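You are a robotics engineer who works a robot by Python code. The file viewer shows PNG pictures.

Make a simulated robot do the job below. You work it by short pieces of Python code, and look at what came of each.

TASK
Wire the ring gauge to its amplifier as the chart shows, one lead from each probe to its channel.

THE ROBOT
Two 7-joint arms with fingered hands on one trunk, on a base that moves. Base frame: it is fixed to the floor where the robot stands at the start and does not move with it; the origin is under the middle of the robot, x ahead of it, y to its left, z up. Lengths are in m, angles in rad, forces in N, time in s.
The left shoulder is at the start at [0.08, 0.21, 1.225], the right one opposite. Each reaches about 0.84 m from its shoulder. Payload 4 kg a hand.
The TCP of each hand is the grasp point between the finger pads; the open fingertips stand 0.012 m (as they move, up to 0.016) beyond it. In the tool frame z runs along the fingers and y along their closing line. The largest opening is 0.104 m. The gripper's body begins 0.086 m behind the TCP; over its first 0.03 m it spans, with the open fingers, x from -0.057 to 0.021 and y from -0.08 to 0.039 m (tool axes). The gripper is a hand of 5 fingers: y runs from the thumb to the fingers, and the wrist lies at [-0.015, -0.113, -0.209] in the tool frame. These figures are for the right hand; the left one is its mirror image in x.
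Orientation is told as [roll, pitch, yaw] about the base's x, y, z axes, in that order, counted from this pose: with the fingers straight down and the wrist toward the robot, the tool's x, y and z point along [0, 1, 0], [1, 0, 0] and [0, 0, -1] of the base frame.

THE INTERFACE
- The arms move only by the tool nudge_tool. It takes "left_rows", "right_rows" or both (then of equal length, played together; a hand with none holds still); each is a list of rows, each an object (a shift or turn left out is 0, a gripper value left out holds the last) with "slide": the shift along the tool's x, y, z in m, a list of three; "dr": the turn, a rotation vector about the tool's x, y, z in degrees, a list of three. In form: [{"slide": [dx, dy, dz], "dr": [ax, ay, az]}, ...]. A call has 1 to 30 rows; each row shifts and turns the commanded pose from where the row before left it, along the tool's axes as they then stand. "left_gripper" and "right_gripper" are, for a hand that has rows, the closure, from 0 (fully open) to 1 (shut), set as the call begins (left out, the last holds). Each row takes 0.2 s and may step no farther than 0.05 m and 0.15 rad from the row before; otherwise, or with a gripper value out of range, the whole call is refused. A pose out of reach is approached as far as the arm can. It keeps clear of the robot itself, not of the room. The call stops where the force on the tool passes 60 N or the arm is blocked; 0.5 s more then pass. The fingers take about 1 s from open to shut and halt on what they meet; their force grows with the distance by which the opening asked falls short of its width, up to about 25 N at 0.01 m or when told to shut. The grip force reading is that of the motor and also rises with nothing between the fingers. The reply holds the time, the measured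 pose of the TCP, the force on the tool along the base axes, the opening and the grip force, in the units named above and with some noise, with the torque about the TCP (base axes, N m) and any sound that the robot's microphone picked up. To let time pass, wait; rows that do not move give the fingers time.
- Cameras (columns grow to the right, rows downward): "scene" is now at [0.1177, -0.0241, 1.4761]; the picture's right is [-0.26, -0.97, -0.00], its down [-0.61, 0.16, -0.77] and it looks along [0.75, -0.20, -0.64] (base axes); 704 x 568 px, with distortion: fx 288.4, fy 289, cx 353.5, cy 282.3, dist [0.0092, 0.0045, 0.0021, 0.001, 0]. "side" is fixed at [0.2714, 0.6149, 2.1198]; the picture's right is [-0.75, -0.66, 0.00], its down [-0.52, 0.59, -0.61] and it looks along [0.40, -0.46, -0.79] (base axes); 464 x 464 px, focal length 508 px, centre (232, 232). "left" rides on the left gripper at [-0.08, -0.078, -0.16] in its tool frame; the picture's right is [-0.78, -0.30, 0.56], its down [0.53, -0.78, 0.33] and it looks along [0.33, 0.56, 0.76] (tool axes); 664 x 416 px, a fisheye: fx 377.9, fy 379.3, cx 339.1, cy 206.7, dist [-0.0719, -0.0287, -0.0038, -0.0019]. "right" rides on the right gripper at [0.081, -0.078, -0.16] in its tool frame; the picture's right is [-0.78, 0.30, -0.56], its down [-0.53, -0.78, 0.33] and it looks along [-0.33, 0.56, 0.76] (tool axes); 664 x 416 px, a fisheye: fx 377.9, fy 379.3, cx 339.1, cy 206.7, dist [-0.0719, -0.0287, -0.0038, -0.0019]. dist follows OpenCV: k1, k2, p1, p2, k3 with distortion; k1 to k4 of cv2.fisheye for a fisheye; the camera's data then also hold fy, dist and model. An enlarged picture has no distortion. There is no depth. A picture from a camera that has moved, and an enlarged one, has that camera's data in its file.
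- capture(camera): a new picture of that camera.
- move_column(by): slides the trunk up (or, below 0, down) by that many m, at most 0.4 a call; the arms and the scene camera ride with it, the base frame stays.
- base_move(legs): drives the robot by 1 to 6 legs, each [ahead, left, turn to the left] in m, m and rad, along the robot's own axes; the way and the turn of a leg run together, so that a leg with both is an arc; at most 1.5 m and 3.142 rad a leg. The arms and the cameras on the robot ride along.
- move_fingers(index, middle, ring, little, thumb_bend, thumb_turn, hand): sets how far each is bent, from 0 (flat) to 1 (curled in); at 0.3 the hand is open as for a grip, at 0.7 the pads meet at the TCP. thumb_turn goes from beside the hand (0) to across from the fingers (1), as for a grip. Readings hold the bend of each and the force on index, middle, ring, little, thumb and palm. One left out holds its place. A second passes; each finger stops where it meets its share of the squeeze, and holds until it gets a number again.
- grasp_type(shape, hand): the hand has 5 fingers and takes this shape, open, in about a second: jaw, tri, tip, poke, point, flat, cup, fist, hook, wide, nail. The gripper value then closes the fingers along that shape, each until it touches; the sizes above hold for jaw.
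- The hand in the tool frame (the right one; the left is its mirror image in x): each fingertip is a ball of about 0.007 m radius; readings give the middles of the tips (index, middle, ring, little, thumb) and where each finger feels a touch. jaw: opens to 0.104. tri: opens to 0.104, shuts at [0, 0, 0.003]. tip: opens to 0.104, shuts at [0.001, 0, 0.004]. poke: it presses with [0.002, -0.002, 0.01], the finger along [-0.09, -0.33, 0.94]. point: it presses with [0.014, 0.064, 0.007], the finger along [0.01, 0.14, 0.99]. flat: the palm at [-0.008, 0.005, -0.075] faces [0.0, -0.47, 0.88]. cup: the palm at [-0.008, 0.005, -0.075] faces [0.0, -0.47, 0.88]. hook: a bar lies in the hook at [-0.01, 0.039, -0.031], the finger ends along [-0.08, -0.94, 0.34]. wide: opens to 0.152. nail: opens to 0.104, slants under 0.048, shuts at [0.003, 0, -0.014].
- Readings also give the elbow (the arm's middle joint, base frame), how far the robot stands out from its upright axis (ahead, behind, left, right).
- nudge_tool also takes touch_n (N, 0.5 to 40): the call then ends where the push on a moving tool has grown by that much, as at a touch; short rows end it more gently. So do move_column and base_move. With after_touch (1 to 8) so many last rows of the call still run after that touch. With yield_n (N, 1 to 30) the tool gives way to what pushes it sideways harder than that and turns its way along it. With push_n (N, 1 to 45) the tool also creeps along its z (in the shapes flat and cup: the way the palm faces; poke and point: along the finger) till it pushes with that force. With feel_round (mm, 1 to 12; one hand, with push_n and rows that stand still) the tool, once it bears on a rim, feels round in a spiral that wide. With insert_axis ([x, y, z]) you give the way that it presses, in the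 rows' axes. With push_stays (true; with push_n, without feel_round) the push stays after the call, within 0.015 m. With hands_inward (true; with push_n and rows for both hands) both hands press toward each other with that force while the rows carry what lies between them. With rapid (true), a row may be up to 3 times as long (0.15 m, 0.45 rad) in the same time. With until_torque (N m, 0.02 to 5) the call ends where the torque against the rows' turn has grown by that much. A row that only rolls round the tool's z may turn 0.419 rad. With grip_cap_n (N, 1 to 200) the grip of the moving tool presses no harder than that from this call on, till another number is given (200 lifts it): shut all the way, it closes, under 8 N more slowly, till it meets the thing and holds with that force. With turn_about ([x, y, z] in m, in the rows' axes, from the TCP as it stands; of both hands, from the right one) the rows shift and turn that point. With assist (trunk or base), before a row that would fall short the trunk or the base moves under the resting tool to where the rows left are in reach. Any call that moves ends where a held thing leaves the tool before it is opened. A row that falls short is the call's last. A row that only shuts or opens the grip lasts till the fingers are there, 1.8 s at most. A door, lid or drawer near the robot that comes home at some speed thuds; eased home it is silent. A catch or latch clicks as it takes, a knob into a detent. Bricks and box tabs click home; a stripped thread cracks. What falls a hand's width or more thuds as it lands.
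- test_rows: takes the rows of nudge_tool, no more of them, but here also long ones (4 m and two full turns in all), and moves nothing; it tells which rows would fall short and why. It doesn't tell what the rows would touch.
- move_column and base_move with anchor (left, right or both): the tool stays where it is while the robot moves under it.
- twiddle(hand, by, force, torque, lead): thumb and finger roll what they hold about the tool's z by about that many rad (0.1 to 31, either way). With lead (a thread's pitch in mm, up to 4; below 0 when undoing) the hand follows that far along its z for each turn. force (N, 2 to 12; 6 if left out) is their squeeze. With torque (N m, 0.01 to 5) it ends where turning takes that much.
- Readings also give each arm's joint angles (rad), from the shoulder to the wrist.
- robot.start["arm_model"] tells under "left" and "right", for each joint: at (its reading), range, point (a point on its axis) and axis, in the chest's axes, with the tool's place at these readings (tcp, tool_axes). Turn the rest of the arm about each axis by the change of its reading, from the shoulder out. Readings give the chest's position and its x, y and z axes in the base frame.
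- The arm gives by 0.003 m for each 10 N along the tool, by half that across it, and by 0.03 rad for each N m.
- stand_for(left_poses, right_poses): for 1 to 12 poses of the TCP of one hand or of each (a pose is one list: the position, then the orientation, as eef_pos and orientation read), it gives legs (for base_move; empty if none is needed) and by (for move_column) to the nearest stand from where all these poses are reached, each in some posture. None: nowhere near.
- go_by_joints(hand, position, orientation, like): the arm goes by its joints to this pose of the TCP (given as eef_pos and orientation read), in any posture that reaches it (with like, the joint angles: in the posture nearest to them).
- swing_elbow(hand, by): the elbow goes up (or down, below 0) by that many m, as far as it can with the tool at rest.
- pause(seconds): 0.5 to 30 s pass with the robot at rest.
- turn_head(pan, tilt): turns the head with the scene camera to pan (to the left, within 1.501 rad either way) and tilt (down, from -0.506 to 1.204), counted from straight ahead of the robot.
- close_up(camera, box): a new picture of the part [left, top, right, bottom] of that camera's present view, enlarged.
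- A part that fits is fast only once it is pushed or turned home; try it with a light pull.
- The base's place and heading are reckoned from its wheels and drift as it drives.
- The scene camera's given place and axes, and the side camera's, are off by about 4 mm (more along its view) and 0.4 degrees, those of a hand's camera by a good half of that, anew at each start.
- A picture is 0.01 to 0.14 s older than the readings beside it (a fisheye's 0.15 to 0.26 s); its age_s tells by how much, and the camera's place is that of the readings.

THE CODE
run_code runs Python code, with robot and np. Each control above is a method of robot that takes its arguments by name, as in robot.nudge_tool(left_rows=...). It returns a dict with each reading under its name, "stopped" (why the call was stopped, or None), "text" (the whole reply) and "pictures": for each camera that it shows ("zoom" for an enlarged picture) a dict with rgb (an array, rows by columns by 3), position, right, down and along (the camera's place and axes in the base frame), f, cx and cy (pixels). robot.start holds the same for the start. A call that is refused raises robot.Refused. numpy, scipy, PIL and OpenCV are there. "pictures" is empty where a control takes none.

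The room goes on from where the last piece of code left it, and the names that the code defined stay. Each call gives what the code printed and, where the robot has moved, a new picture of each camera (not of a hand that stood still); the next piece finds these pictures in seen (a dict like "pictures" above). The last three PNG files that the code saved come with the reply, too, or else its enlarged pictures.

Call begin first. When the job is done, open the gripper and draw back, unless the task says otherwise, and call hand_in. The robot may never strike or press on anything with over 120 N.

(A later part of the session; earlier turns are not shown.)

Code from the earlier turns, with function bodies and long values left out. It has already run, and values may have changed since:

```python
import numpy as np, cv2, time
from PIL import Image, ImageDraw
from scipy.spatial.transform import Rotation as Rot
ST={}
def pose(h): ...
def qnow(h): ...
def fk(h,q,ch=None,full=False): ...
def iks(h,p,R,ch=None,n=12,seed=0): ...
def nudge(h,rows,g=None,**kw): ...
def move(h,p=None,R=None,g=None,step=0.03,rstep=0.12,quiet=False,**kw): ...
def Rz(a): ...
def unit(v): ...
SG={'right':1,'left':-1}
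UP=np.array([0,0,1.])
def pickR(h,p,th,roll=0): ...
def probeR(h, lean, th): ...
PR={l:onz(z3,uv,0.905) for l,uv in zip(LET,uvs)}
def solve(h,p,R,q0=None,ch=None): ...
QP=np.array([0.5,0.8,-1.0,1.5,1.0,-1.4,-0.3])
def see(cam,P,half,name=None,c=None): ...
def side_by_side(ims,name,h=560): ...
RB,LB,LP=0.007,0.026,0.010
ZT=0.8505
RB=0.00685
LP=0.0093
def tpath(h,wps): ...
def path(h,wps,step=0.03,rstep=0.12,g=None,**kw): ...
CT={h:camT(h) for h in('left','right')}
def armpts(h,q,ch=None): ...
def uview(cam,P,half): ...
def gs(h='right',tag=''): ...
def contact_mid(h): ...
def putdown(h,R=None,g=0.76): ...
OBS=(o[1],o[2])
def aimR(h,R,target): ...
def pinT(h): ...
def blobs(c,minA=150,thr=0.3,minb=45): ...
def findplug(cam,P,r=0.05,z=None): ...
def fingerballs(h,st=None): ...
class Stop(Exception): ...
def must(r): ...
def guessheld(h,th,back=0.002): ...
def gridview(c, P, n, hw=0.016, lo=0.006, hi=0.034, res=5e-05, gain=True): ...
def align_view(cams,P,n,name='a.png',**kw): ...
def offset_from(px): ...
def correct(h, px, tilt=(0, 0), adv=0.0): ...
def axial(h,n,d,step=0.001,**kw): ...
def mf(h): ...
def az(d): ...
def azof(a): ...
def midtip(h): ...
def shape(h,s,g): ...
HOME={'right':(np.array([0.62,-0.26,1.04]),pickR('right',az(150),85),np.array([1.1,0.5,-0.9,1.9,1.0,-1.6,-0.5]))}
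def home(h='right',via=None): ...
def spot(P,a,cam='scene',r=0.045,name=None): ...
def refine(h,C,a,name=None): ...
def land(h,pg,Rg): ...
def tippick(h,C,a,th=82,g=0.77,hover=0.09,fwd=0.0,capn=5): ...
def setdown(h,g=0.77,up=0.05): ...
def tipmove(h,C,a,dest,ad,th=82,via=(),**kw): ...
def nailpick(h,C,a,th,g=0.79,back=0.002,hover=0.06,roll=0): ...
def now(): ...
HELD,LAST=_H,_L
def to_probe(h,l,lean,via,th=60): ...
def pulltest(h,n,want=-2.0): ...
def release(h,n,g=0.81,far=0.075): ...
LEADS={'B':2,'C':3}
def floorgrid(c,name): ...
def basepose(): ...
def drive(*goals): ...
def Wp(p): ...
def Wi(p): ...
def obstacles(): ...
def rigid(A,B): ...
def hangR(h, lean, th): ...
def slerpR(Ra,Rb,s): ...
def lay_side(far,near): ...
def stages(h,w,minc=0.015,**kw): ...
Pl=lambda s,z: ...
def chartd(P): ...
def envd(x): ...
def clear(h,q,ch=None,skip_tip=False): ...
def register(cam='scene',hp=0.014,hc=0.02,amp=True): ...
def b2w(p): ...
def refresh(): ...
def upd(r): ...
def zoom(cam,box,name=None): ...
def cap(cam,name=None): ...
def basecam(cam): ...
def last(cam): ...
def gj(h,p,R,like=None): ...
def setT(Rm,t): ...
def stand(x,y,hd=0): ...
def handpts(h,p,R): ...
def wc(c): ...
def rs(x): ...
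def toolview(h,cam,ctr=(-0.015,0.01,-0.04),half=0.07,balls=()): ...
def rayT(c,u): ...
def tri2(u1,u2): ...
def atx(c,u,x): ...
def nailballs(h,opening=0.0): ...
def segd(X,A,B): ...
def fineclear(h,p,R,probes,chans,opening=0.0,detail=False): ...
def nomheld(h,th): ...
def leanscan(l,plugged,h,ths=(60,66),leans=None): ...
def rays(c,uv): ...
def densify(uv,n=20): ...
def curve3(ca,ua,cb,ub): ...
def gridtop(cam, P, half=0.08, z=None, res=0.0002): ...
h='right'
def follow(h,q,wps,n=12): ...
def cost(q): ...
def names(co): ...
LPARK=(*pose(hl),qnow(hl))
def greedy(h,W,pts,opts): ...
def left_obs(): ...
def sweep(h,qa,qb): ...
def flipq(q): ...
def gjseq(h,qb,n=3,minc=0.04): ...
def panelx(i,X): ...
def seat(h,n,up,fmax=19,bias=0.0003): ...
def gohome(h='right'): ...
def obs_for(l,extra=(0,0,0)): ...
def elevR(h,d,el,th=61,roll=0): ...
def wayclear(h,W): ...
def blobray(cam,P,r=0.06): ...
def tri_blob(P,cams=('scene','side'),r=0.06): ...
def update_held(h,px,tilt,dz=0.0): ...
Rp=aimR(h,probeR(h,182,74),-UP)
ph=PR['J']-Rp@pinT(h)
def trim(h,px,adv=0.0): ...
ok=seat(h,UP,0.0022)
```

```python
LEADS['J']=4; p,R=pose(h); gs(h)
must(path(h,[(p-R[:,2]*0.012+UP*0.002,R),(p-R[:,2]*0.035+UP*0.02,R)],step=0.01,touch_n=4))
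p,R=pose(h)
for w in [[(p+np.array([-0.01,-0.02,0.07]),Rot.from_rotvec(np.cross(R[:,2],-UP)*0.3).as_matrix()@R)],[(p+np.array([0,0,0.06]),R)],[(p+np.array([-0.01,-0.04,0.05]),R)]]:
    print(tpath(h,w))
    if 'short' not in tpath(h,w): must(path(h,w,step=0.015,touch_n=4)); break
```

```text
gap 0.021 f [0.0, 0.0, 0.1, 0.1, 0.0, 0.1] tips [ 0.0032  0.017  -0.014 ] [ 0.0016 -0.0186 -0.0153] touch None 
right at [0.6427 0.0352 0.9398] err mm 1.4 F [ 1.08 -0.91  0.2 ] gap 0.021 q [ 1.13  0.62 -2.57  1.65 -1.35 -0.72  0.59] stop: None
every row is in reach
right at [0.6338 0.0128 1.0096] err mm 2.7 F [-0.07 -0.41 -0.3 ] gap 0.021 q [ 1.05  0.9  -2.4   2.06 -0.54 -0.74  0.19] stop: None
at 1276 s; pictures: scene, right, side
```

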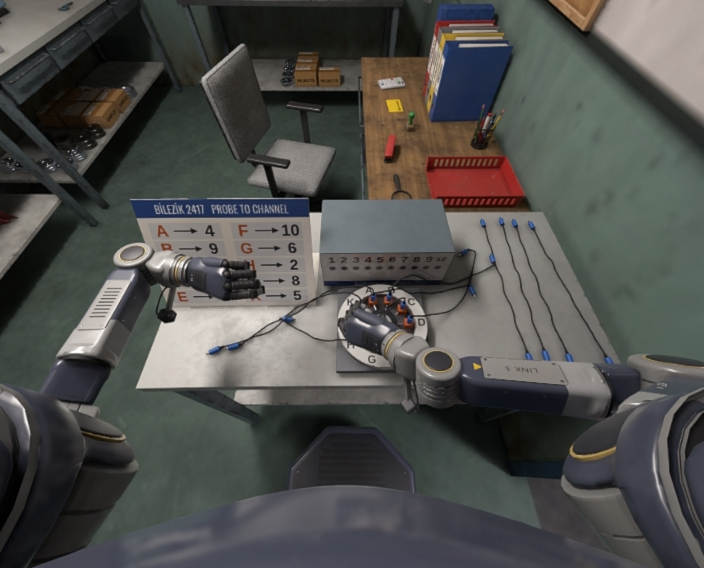

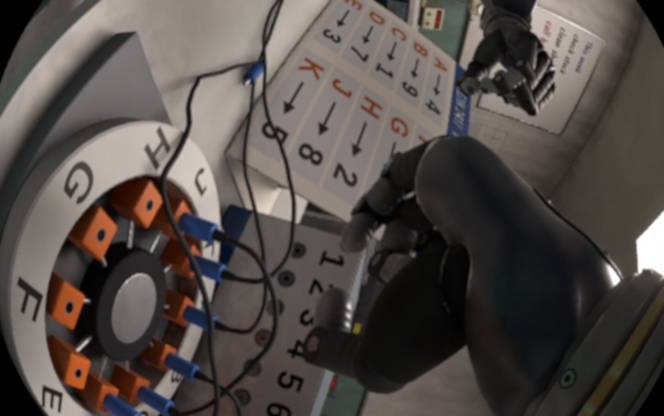

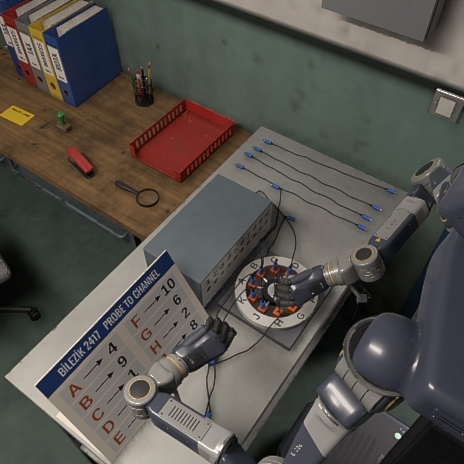

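```python
p,R=pose(h); must(path(h,[(np.array([0.63,-0.06,1.08]),slerpR(R,HOME[h][1],0.4))],step=0.03))
gohome()
must(path('left',[(obs_for('J',(-0.03,0.10,0.03)),OBS[1])],step=0.04))
basecam('side'); basecam('scene'); Image.fromarray(cv2.resize(uview('side',np.array([0.72,-0.08,0.9]),0.24),None,fx=1.7,fy=1.7,interpolation=cv2.INTER_CUBIC)).save('a.png'); c=see('scene',np.array([0.70,-0.05,0.9]),0.2,'b.png')
```

```text
right at [ 0.6293 -0.0601  1.0803] err mm 0.7 F [ 0.03 -0.3  -0.7 ] gap 0.021 q [ 1.12  1.4  -2.1   2.33  0.32 -0.67  0.29] stop: None
plan [ 1.7   0.79 -1.43  1.84  1.4  -1.53 -0.89] e 0.0000 clear (0.132, 'amp', 3)
right gj [ 0.6202 -0.2608  1.0396] q [ 1.7   0.77 -1.41  1.85  1.38 -1.56 -0.9 ] elbow [ 0.311 -0.401  1.144] stop None
left at [0.6185 0.3151 1.1039] err mm 3.2 F [-0.14 -0.71  0.6 ] gap 0.008 q [ 1.32  0.89 -1.29  1.1   2.31 -1.96 -2.53] stop: None
at 1281 s; pictures: scene, right, left, side, a.png, b.png
```

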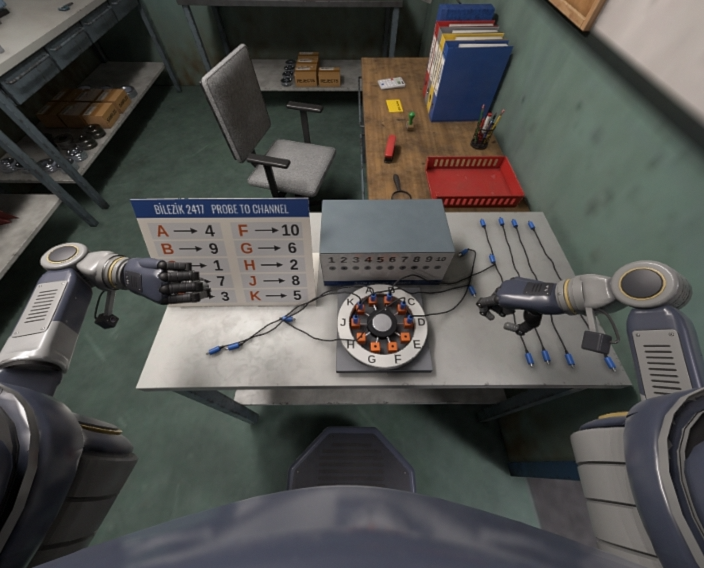

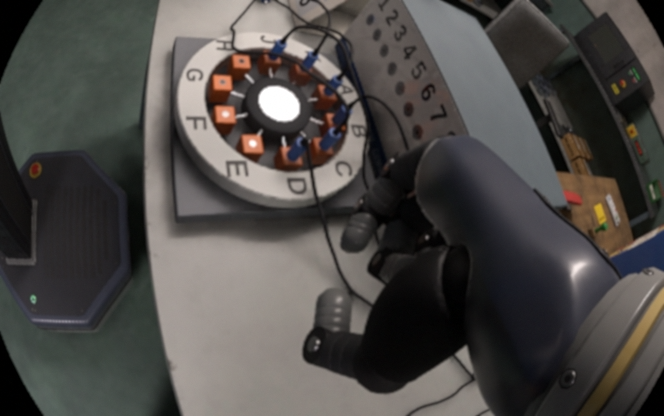

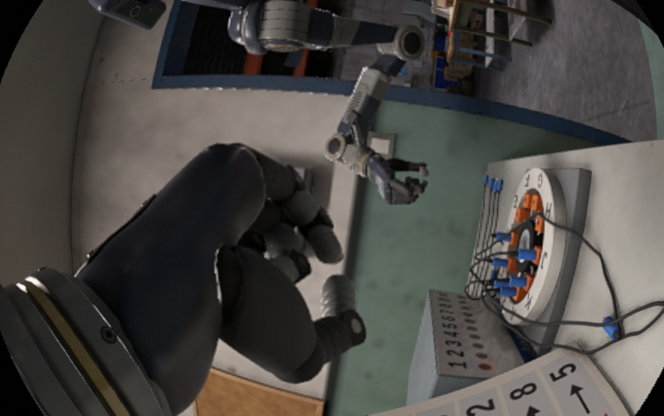

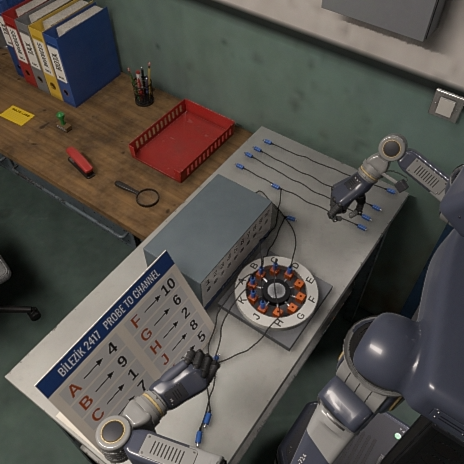

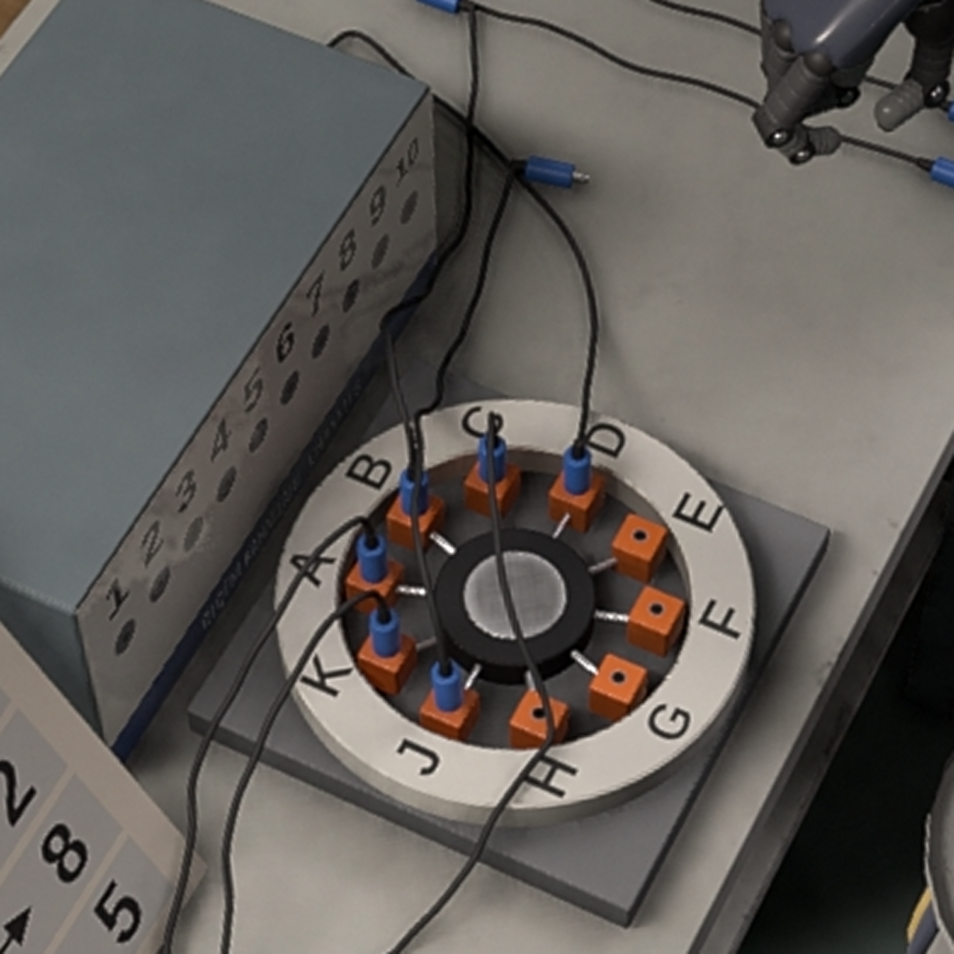

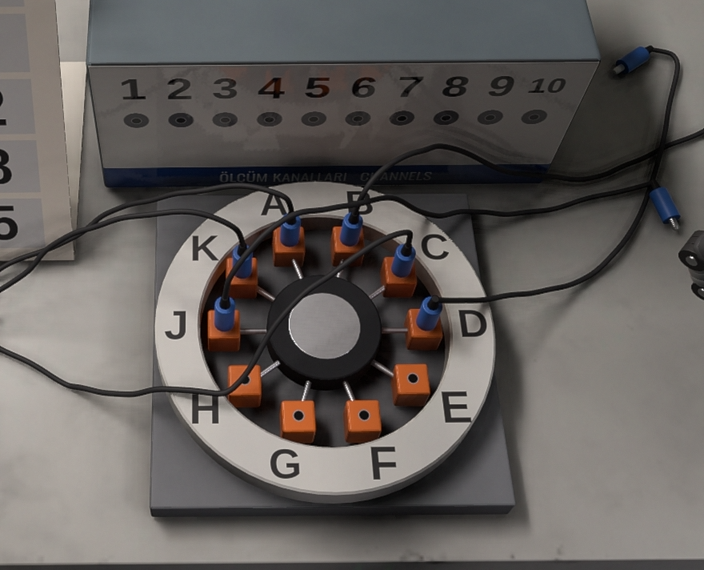

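```python
basecam('left')
ims=[gridtop(cam,(0.64,0.15),0.11,z=ZT+0.002,res=0.00035) for cam in('side','scene')]
Image.fromarray(np.hstack(ims)).save('a.png')
```

```text
at 1281 s; pictures: a.png
```

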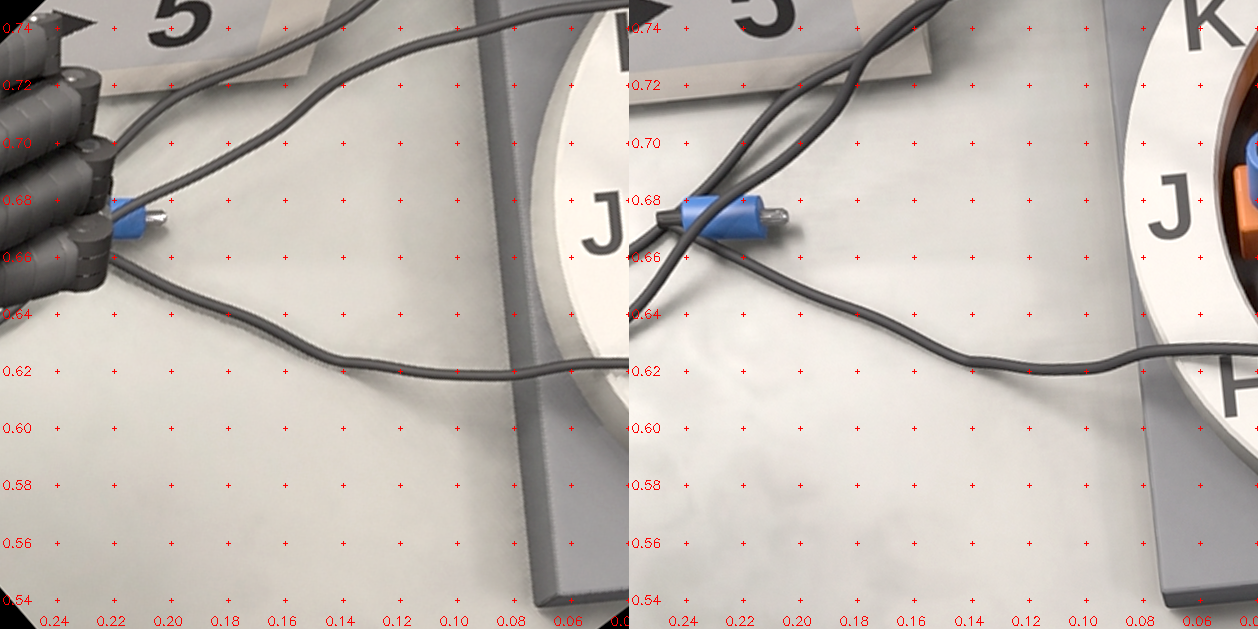

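```python
import inspect, time
print(now())
names=[k for k,v in globals().items() if callable(v) and getattr(v,'__module__',None) in (None,'__main__',globals().get('__name__')) and not k.startswith('_')]
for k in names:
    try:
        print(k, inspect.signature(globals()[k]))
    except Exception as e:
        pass
r=robot.capture(camera='side'); r=robot.capture(camera='scene')
print(r['text'][:1500])
```

```text
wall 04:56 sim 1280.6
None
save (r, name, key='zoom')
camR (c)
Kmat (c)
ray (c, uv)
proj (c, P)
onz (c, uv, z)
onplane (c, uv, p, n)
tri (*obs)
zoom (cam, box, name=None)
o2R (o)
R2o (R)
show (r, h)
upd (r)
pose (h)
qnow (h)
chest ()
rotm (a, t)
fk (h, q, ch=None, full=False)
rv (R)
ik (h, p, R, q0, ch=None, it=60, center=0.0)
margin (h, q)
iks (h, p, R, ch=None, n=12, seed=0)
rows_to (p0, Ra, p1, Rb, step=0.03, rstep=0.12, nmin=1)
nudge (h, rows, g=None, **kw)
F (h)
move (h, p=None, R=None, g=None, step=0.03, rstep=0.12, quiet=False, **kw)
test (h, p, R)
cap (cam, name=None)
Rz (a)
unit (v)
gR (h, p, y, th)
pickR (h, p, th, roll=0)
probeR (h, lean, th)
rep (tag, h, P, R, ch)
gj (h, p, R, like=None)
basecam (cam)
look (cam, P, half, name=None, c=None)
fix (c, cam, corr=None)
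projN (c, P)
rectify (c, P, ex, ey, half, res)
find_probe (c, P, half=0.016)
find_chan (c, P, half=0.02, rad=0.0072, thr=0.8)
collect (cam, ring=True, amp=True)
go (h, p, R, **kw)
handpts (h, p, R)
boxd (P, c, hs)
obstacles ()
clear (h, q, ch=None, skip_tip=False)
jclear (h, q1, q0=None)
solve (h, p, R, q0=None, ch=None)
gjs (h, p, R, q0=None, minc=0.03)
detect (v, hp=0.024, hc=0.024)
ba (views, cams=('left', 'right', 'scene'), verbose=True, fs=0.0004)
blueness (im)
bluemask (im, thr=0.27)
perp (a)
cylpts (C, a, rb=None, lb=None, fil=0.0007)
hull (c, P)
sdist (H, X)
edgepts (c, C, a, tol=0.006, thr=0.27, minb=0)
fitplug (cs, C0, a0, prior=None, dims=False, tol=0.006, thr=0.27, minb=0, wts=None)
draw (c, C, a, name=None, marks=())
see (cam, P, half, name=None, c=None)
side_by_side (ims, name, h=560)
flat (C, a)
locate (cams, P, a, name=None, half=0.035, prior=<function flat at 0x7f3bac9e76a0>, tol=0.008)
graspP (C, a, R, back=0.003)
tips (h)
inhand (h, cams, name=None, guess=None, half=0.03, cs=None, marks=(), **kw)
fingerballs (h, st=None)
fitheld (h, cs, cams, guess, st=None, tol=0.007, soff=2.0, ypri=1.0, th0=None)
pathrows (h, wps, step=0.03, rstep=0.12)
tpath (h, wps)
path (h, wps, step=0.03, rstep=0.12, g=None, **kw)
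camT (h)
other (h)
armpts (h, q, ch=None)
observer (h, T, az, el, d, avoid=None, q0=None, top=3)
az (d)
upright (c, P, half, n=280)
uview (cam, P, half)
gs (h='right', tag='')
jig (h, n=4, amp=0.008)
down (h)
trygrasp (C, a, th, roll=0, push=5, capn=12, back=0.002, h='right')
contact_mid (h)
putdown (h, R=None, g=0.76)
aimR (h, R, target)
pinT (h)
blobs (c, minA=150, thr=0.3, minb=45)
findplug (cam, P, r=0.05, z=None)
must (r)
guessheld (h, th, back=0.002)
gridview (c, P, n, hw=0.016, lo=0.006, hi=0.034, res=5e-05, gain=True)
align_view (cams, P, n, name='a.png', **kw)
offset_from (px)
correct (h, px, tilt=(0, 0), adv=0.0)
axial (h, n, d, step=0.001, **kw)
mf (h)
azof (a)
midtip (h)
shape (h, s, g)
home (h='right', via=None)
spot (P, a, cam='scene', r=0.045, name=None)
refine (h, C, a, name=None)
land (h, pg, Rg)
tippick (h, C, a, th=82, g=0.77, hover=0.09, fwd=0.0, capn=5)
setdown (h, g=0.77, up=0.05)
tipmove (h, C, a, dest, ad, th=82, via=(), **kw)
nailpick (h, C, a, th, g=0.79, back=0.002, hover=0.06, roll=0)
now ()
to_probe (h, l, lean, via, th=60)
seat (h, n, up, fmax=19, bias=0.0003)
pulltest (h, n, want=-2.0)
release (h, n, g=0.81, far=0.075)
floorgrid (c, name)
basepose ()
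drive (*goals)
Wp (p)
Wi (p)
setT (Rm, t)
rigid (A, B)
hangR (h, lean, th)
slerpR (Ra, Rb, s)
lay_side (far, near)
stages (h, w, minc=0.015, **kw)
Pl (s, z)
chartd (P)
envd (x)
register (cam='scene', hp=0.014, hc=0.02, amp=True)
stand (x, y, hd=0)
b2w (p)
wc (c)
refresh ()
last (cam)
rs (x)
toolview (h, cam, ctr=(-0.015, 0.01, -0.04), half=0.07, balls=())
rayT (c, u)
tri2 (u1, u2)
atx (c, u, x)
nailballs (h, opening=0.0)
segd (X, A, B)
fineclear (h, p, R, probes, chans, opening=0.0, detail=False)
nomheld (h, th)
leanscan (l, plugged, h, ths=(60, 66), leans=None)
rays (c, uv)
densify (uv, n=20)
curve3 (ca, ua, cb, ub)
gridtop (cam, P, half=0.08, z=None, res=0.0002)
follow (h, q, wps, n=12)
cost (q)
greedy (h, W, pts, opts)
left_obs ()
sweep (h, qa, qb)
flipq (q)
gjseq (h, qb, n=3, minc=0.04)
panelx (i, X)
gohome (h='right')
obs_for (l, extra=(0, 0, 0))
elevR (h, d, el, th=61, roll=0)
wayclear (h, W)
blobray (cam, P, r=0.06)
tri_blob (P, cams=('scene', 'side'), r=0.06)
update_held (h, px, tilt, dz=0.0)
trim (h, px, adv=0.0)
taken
at 1281 s; pictures: none, as the robot has not moved
```

```python
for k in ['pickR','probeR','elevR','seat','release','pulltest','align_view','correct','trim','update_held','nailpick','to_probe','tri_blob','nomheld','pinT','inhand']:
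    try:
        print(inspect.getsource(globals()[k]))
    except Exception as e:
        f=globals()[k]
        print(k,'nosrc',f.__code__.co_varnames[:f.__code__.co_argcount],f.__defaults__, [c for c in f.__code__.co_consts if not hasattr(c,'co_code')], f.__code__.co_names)
from PIL import Image
c=robot.capture(camera='side')['pictures']['side']; Image.fromarray(c['rgb']).resize((928,928),Image.LANCZOS).save('s.png')
c=robot.capture(camera='scene')['pictures']['scene']; Image.fromarray(c['rgb']).resize((1408,1136),Image.LANCZOS).save('sc.png')
```

```text
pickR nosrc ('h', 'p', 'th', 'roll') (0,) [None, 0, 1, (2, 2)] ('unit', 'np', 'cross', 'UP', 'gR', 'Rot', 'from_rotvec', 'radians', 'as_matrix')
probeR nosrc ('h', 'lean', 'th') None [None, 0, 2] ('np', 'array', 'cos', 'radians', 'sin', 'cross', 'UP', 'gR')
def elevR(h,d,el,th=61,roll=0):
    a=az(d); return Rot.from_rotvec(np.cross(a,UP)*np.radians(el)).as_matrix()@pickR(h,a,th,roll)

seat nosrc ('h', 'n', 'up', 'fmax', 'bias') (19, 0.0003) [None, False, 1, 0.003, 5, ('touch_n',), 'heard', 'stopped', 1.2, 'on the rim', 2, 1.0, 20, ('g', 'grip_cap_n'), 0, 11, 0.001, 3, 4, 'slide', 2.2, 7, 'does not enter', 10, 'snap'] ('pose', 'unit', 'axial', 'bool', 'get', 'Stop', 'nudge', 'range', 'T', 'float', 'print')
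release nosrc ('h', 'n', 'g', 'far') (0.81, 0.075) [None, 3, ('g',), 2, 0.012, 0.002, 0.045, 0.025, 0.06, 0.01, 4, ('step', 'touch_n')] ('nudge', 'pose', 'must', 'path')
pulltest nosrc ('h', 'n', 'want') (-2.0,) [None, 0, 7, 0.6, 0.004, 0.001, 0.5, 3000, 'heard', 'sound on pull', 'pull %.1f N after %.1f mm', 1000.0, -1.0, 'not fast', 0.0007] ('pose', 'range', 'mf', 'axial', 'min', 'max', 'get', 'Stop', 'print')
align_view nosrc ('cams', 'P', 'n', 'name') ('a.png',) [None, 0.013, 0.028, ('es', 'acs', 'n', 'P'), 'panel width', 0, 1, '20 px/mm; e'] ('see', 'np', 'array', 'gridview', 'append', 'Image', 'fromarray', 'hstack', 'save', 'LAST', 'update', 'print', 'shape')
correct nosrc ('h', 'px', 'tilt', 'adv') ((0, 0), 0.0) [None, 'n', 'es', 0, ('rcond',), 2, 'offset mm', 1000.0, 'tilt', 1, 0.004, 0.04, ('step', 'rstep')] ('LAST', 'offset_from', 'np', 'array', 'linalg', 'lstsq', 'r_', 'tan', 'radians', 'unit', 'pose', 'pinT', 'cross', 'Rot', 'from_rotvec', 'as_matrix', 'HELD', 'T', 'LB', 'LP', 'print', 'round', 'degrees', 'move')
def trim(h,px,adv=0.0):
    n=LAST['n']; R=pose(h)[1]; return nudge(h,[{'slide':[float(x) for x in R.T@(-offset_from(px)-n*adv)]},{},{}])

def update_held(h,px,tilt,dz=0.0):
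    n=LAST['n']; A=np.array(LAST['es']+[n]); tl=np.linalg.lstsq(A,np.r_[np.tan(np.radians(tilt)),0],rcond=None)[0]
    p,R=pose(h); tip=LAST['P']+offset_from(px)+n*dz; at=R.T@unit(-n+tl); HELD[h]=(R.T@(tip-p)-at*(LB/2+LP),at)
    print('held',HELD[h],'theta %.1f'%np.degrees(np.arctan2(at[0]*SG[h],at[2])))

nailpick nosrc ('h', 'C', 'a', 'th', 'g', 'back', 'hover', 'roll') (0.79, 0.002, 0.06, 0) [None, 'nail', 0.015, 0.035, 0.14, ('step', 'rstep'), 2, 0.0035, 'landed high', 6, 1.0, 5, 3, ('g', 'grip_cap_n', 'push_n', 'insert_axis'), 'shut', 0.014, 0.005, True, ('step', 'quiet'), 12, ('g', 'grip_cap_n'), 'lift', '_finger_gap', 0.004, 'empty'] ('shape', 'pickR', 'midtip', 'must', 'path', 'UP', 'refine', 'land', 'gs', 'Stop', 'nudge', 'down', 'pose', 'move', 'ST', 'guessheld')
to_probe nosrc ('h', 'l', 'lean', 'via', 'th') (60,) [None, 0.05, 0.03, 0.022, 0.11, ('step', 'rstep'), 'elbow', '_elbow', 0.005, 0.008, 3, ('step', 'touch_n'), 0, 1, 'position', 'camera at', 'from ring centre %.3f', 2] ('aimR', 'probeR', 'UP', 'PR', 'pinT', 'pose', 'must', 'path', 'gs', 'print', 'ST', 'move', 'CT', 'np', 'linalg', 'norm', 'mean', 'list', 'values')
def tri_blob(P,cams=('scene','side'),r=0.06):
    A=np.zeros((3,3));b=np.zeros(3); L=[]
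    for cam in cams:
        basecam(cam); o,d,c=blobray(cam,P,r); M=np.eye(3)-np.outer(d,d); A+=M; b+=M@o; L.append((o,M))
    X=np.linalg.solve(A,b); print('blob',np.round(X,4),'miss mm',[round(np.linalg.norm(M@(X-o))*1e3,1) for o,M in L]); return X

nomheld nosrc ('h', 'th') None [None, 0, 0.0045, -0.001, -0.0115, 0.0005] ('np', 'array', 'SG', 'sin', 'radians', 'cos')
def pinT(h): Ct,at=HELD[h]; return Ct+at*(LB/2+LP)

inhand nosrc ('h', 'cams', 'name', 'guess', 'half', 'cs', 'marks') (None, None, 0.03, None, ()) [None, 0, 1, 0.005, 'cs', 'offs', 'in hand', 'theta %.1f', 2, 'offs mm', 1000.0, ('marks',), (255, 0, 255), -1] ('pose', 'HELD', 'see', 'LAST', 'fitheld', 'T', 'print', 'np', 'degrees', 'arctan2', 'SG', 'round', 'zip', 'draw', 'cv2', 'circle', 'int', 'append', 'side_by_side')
at 1281 s; pictures: s.png, sc.png
```

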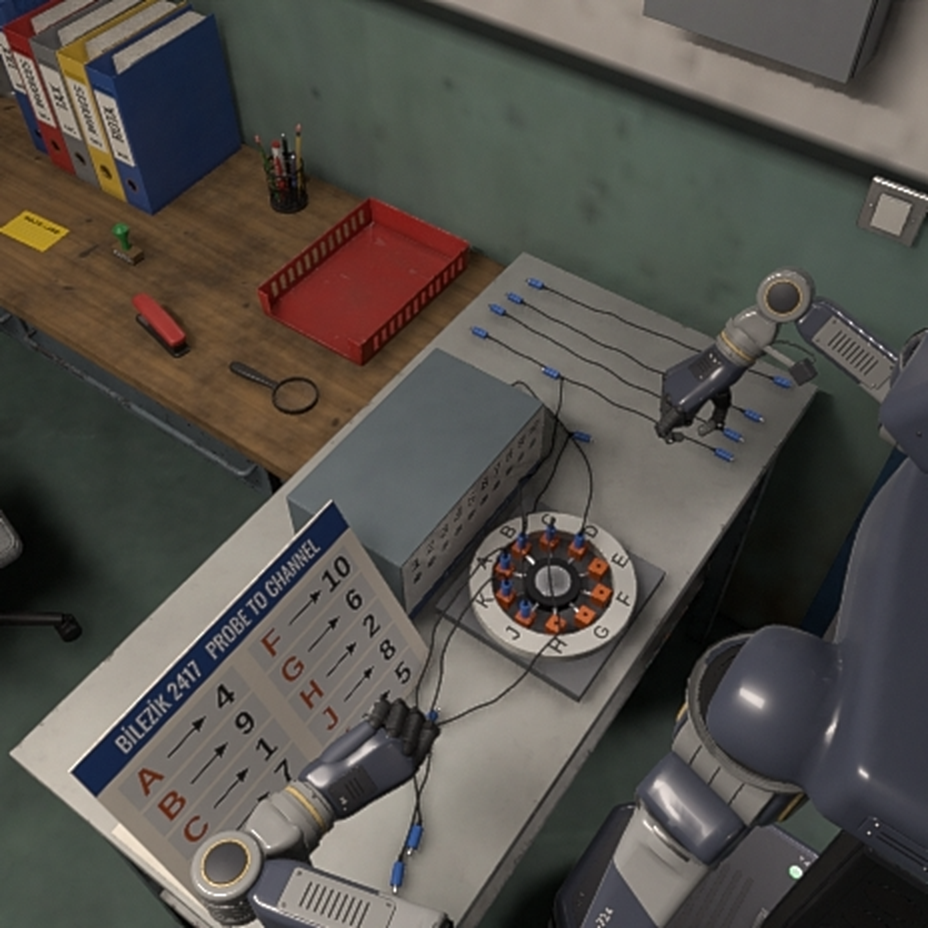

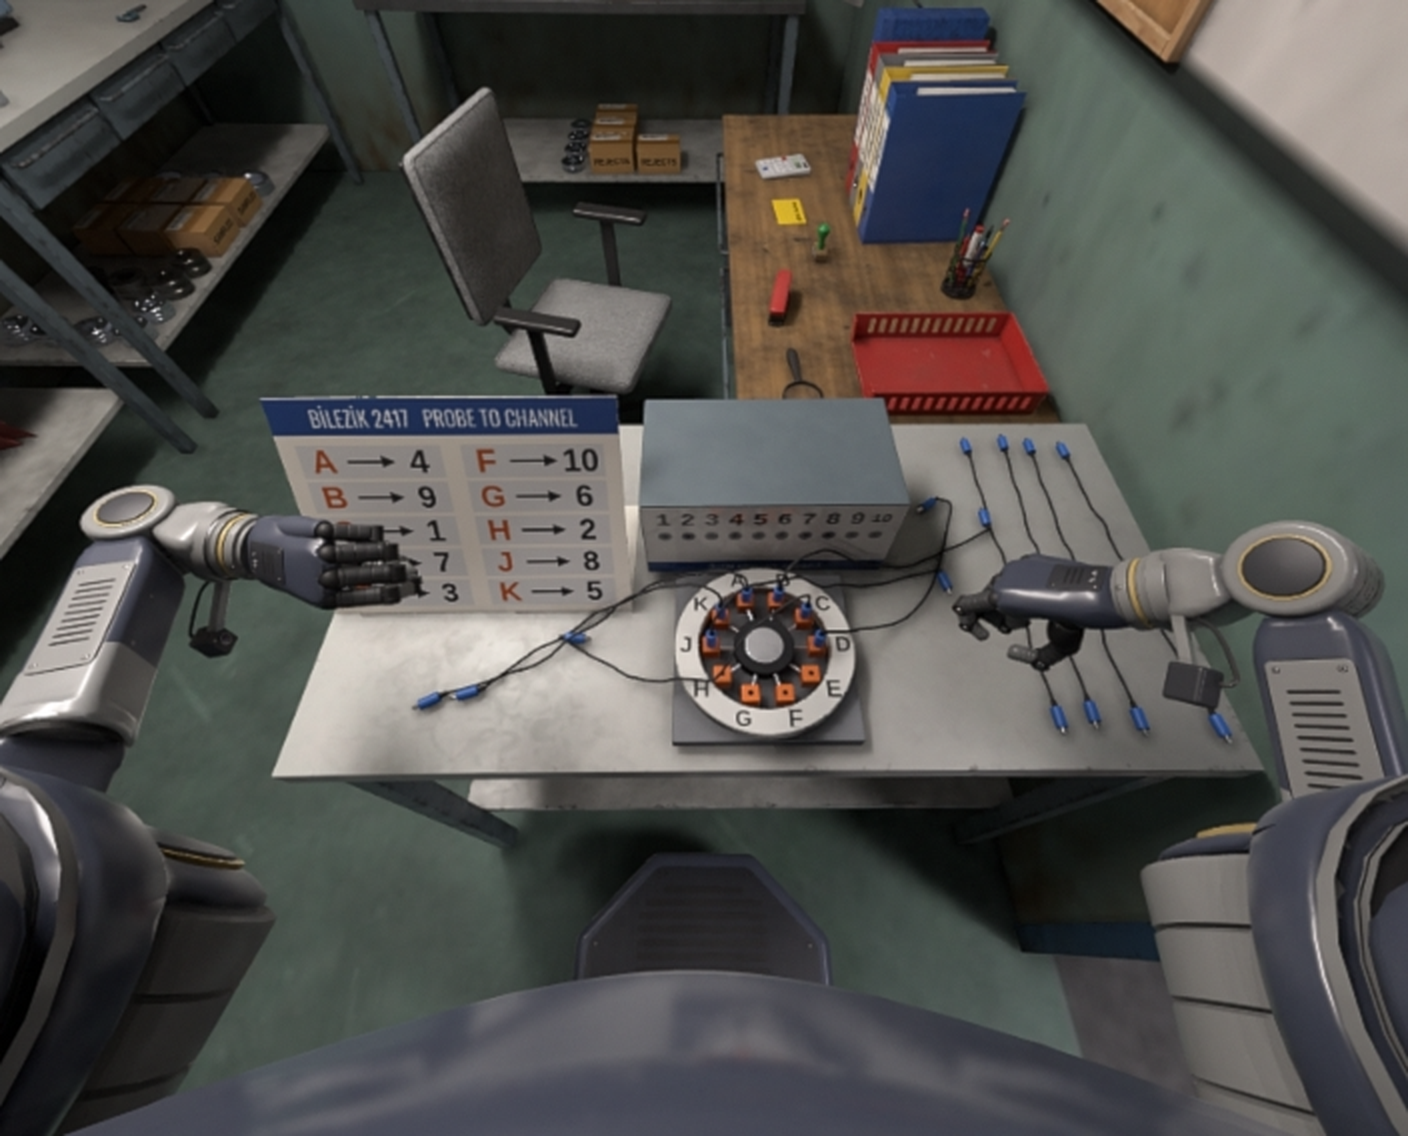

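```python
import dis
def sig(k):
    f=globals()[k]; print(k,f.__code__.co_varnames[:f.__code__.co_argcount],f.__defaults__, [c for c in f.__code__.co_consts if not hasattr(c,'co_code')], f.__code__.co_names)
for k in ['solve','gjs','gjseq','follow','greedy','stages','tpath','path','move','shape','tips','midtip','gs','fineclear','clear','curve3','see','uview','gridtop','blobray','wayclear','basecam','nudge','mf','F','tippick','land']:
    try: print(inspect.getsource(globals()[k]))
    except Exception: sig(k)
print(LB,LP,RB,SG,HOME if 'HOME' in globals() else None)
```

```text
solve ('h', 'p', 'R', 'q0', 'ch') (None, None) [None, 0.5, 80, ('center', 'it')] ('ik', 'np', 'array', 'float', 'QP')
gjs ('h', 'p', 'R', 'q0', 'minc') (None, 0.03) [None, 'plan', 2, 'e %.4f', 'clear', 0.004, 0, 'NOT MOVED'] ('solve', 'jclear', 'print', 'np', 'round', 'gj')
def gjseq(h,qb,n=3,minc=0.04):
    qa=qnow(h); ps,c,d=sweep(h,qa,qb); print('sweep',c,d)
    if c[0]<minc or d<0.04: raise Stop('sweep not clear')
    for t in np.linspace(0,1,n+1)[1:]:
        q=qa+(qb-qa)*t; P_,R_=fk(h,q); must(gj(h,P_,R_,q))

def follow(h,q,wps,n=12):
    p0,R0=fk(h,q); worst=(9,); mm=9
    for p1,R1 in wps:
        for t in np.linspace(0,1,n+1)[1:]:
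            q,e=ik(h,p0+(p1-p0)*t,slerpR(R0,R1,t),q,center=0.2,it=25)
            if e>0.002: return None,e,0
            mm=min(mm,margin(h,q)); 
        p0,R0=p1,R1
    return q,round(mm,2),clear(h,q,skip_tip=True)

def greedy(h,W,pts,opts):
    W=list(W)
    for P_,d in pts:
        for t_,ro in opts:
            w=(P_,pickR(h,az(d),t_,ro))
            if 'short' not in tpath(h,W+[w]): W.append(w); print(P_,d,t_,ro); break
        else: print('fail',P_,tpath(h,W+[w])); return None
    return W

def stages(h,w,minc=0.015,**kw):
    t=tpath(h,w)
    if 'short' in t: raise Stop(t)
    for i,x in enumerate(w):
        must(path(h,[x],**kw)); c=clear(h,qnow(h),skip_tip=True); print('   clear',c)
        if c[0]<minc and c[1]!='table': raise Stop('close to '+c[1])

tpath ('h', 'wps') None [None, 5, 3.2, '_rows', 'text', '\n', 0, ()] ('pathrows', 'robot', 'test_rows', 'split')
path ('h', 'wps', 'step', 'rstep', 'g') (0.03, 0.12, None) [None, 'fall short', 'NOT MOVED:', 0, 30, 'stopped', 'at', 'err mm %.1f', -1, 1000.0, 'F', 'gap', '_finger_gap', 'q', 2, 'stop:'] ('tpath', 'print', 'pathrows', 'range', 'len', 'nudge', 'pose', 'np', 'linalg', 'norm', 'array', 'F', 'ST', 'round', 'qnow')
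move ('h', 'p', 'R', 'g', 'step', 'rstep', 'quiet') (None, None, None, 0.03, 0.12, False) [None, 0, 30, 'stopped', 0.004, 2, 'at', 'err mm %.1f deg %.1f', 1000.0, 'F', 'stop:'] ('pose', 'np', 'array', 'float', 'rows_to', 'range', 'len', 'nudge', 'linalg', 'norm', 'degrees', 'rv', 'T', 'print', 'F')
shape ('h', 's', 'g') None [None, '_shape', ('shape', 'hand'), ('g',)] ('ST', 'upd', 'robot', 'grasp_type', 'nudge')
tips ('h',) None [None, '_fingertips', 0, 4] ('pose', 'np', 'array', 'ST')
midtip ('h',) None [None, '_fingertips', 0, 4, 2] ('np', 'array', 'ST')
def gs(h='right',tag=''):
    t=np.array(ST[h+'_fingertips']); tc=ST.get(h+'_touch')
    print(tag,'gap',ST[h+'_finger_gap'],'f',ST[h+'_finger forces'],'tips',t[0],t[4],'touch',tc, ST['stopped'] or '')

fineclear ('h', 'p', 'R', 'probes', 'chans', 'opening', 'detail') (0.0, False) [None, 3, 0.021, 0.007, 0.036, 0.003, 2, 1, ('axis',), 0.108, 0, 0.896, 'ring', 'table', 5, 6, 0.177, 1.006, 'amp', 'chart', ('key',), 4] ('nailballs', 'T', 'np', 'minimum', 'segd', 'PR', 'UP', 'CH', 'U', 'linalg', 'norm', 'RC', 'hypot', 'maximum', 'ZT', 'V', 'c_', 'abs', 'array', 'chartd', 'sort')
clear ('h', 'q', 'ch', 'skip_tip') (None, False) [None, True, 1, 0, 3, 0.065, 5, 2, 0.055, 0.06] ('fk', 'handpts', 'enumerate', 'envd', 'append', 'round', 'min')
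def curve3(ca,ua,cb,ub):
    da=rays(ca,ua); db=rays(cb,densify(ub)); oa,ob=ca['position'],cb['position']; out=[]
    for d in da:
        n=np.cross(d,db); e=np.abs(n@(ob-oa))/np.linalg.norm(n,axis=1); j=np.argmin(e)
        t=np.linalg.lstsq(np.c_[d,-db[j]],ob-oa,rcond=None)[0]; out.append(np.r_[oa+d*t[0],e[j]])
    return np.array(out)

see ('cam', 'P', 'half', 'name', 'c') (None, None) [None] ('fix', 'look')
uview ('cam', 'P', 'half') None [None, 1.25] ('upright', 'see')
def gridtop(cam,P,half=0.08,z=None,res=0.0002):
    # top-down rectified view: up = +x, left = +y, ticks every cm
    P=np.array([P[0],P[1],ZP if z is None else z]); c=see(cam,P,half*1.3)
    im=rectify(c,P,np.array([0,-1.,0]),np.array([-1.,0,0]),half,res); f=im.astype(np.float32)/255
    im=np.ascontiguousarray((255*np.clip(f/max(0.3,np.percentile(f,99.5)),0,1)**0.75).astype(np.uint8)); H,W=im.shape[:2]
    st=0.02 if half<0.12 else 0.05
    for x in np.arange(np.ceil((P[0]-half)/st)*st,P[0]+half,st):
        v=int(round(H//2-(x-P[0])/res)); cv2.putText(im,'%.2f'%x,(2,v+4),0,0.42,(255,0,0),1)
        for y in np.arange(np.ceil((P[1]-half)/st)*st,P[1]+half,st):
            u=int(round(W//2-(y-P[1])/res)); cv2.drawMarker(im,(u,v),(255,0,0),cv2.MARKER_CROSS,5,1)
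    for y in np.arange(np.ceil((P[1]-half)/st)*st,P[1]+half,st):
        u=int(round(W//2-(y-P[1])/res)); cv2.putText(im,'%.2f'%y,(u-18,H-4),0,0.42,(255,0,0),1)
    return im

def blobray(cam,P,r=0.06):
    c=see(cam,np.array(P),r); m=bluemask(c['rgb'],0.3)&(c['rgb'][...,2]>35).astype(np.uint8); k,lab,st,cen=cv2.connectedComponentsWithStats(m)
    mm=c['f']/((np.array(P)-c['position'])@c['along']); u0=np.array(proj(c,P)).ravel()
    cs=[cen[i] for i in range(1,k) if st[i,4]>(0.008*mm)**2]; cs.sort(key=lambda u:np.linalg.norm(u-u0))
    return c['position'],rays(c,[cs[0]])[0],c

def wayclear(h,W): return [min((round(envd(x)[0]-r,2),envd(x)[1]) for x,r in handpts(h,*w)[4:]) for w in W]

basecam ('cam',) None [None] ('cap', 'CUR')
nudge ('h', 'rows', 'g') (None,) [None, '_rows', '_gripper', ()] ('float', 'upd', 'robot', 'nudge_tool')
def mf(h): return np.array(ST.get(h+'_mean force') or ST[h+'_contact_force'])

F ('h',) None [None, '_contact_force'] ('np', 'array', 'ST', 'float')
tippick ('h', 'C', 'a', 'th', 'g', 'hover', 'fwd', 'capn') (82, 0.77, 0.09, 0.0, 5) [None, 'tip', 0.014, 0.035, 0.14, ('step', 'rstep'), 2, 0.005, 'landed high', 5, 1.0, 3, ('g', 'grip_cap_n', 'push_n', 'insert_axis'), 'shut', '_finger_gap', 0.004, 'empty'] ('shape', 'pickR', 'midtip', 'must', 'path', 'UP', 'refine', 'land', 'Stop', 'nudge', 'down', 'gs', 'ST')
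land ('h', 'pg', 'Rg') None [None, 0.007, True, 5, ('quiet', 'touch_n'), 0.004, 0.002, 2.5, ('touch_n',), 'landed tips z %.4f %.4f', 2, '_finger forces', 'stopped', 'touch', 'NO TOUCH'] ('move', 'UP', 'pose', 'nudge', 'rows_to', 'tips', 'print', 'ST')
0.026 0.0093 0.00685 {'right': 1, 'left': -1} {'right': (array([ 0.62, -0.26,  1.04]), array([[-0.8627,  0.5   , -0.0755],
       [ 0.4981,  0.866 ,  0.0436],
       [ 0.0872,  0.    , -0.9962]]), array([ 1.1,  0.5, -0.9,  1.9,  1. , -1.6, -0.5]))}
at 1281 s; pictures: none, as the robot has not moved
```

```python
hl='left'
Rl=pickR(hl,az(260),82); Pl0=np.array([0.615,0.11,0.96])
for s in iks(hl,Pl0,Rl,n=24)[:8]: print(s)
print(qnow(hl), QP)
print([ (j['range']) for j in robot.start['arm_model']['left']['joints']] if 'joints' in robot.start['arm_model']['left'] else robot.start['arm_model']['left'].keys())
basecam('scene'); basecam('left')
Image.fromarray(np.hstack([gridtop('scene',(0.63,0.19),0.115,res=0.00033),gridtop('left',(0.63,0.19),0.115,res=0.00033)])).save('g.png')
```

```text
[-0.9701 -0.212   0.5558  1.9971  0.1052 -1.158   0.2429]
[-0.1802 -0.1766 -0.1224  1.9972  0.0723 -1.1716  0.0777]
[ 0.3258 -0.2118 -0.5532  1.9972  0.0491 -1.1778 -0.0332]
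[ 0.7452 -0.3058 -0.8687  1.9973  0.0163 -1.1824 -0.1854]
[ 0.9828  0.9763 -2.142   1.9974  0.2196 -0.9941  1.2752]
[-1.4068  1.2448  2.2591  1.9972 -0.2002 -1.0664 -1.404 ]
[ 1.319  0.89  -1.292  1.096  2.314 -1.963 -2.529] [ 0.5  0.8 -1.   1.5  1.  -1.4 -0.3]
dict_keys(['at', 'range', 'point', 'axis', 'slides', 'tcp', 'tool_axes'])
at 1281 s; pictures: g.png
```

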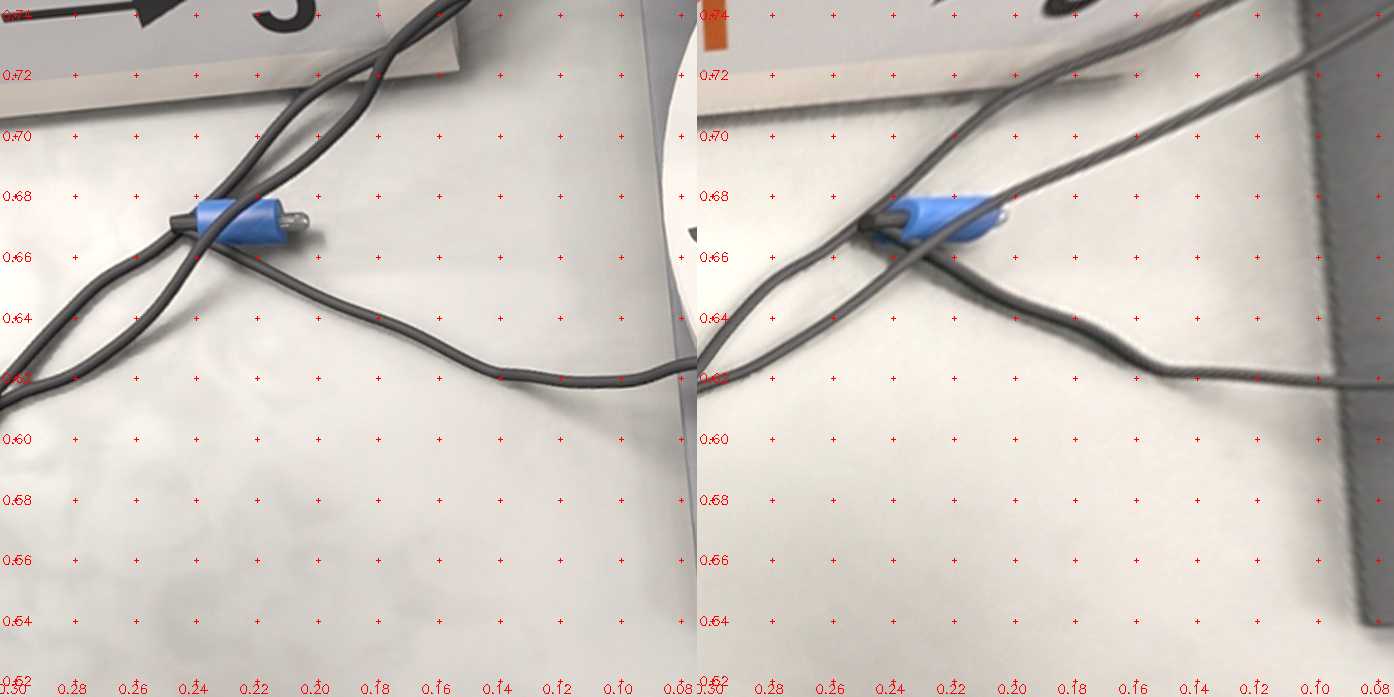

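```python
Ph=np.array([0.58,0.17,1.03])
q,e=solve(hl,Ph,Rl); print(q,e,fk(hl,q,full=True)[2][3] if False else '')
print(sweep(hl,qnow(hl),q)[1:])
print(LPARK)
for s in iks(hl,Ph,Rl,n=24)[:8]: print(s, sweep(hl,qnow(hl),s)[1:], armpts(hl,s)[:0] if False else '')
```

```text
[ 0.669  -0.2559 -0.6043  2.277   0.1869 -1.4962 -0.2918] 2.9730848029616666e-07 
((0.122, 'ring', 0), np.float64(0.309))
(array([0.5194, 0.4495, 1.0601]), array([[ 0.4976,  0.8665, -0.0392],
       [ 0.8629, -0.4991, -0.08  ],
       [-0.0889,  0.006 , -0.996 ]]), array([ 1.63 ,  0.522, -0.707,  1.759,  1.114, -1.963, -1.004]))
[-1.0702 -0.3504  0.8709  2.2769  0.3427 -1.3724  0.1606] ((0.104, 'chart', 9), np.float64(0.218)) 
[-1.252   1.3063  2.1565  2.2769 -0.3091 -1.4102 -1.5258] ((0.105, 'chart', 0), np.float64(0.136)) 
[ 0.1291 -0.2064 -0.1386  2.277   0.2362 -1.4686 -0.1629] ((0.12, 'chart', 9), np.float64(0.287)) 
[ 0.7741 -0.2769 -0.6897  2.277   0.1734 -1.5024 -0.326 ] ((0.12, 'ring', 0), np.float64(0.312)) 
[ 1.3022  1.1483 -2.1065  2.2772  0.4294 -0.9995  1.0747] ((0.112, 'table', 0), np.float64(0.35)) 
[-1.4842 -0.6459  1.0767  2.2769 -2.7237  1.2414 -2.6442] ((-0.008, 'chart', 1), np.float64(0.235)) 
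[-1.1098  1.4987  2.2434  2.2772  2.7683  1.3307  1.3865] ((0.138, 'chart', 0), np.float64(0.176))
at 1281 s; pictures: none, as the robot has not moved
```

```python
print(robot.start['arm_model']['left']['range']); print(robot.start['arm_model']['right']['range'])
o=fk(hl,q,full=True); print(len(o),o[2] if len(o)>2 else '')
Wl=[(np.array([0.615,0.11,0.92]),Rl),(np.array([0.615,0.11,0.86]),Rl),(np.array([0.60,0.12,0.95]),Rl),(np.array([0.61,0.15,1.09]),pickR(hl,az(250),60,25))]
for s in [q,np.array([1.3022,1.1483,-2.1065,2.2772,0.4294,-0.9995,1.0747])]:
    print(fk(hl,s,full=True)[2][3], follow(hl,s,Wl))
print(pickR(hl,az(250),60,25), pickR(hl,az(250),60,-25))
```

```text
[[-1.8675, 1.8675], [-1.15192, 2.16421], [-2.56563, 2.56563], [0.03491, 2.56563], [-2.86234, 2.86234], [-2.00713, 2.00713], [-3.00197, 3.00197]]
[[-1.8675, 1.8675], [-1.15192, 2.16421], [-2.56563, 2.56563], [0.03491, 2.56563], [-2.86234, 2.86234], [-2.00713, 2.00713], [-3.00197, 3.00197]]
4 [[0.303  0.2239 1.4327]
 [0.3031 0.2238 1.3627]
 [0.2865 0.2081 1.2757]
 [0.2286 0.169  1.0766]
 [0.301  0.1901 1.1392]
 [0.4759 0.233  1.2351]
 [0.5161 0.2181 1.1798]]
[0.2286 0.169  1.0766] (array([ 0.4196, -0.1522, -0.0085,  2.1043,  1.1069, -1.4695, -0.6001]), 0.32, (0.172, 'chart', 2))
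[0.3379 0.4999 1.2486] (array([ 1.4692,  1.3777, -2.237 ,  2.1042,  0.3327,  0.0704,  1.1784]), 0.3, (0.172, 'chart', 2))
[[ 0.4948  0.8517  0.1729]
 [ 0.7415 -0.31   -0.595 ]
 [-0.4532  0.4226 -0.7849]] [[ 0.0976  0.8517 -0.5149]
 [ 0.8861 -0.31   -0.3447]
 [-0.4532 -0.4226 -0.7849]]
at 1281 s; pictures: none, as the robot has not moved
```

```python
qb=np.array([1.3022,1.1483,-2.1065,2.2772,0.4294,-0.9995,1.0747])
gjseq(hl,qb,n=3)
print(qnow(hl))
shape(hl,'tip',0.72); gs(hl)
print(ST[hl+'_fingertips'])
path(hl,[(np.array([0.615,0.11,0.935]),Rl)])
basecam('left'); basecam('scene'); basecam('side')
Pc=np.array([0.615,0.11,0.875])
side_by_side([uview(c,Pc,0.06) for c in ('left','scene','side')],'v.png')
```

```text
sweep (0.112, 'table', 0) 0.35
left gj [0.5634 0.3012 0.9981] q [ 1.32  1.01 -1.6   1.5   1.73 -1.61 -1.33] elbow [0.327 0.476 1.204] stop None
left gj [0.5667 0.2841 0.9752] q [ 1.32  1.03 -1.82  1.89  1.04 -1.35 -0.14] elbow [0.331 0.483 1.214] stop None
left gj [0.5802 0.1686 1.03  ] q [ 1.33  1.12 -2.1   2.28  0.44 -1.01  1.03] elbow [0.331 0.495 1.237] stop None
[ 1.326  1.117 -2.098  2.285  0.436 -1.014  1.031]
 gap 0.028 f [0.1, 0.0, 0.0, 0.0, 0.0, 0.0] tips [0.0001 0.0217 0.0039] [-0.0001 -0.0222  0.0029] touch None 
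[[0.0001, 0.0217, 0.0039], [0.0081, -0.0042, -0.0477], [0.0247, -0.0069, -0.0565], [0.0363, -0.0072, -0.0629], [-0.0001, -0.0222, 0.0029]]
left at [0.6157 0.1118 0.9353] err mm 2.0 F [ 0.22 -0.28 -0.6 ] gap 0.0298 q [ 1.13  0.81 -2.16  1.94  0.16 -0.96  1.1 ] stop: None
at 1292 s; pictures: scene, left, side, v.png
```

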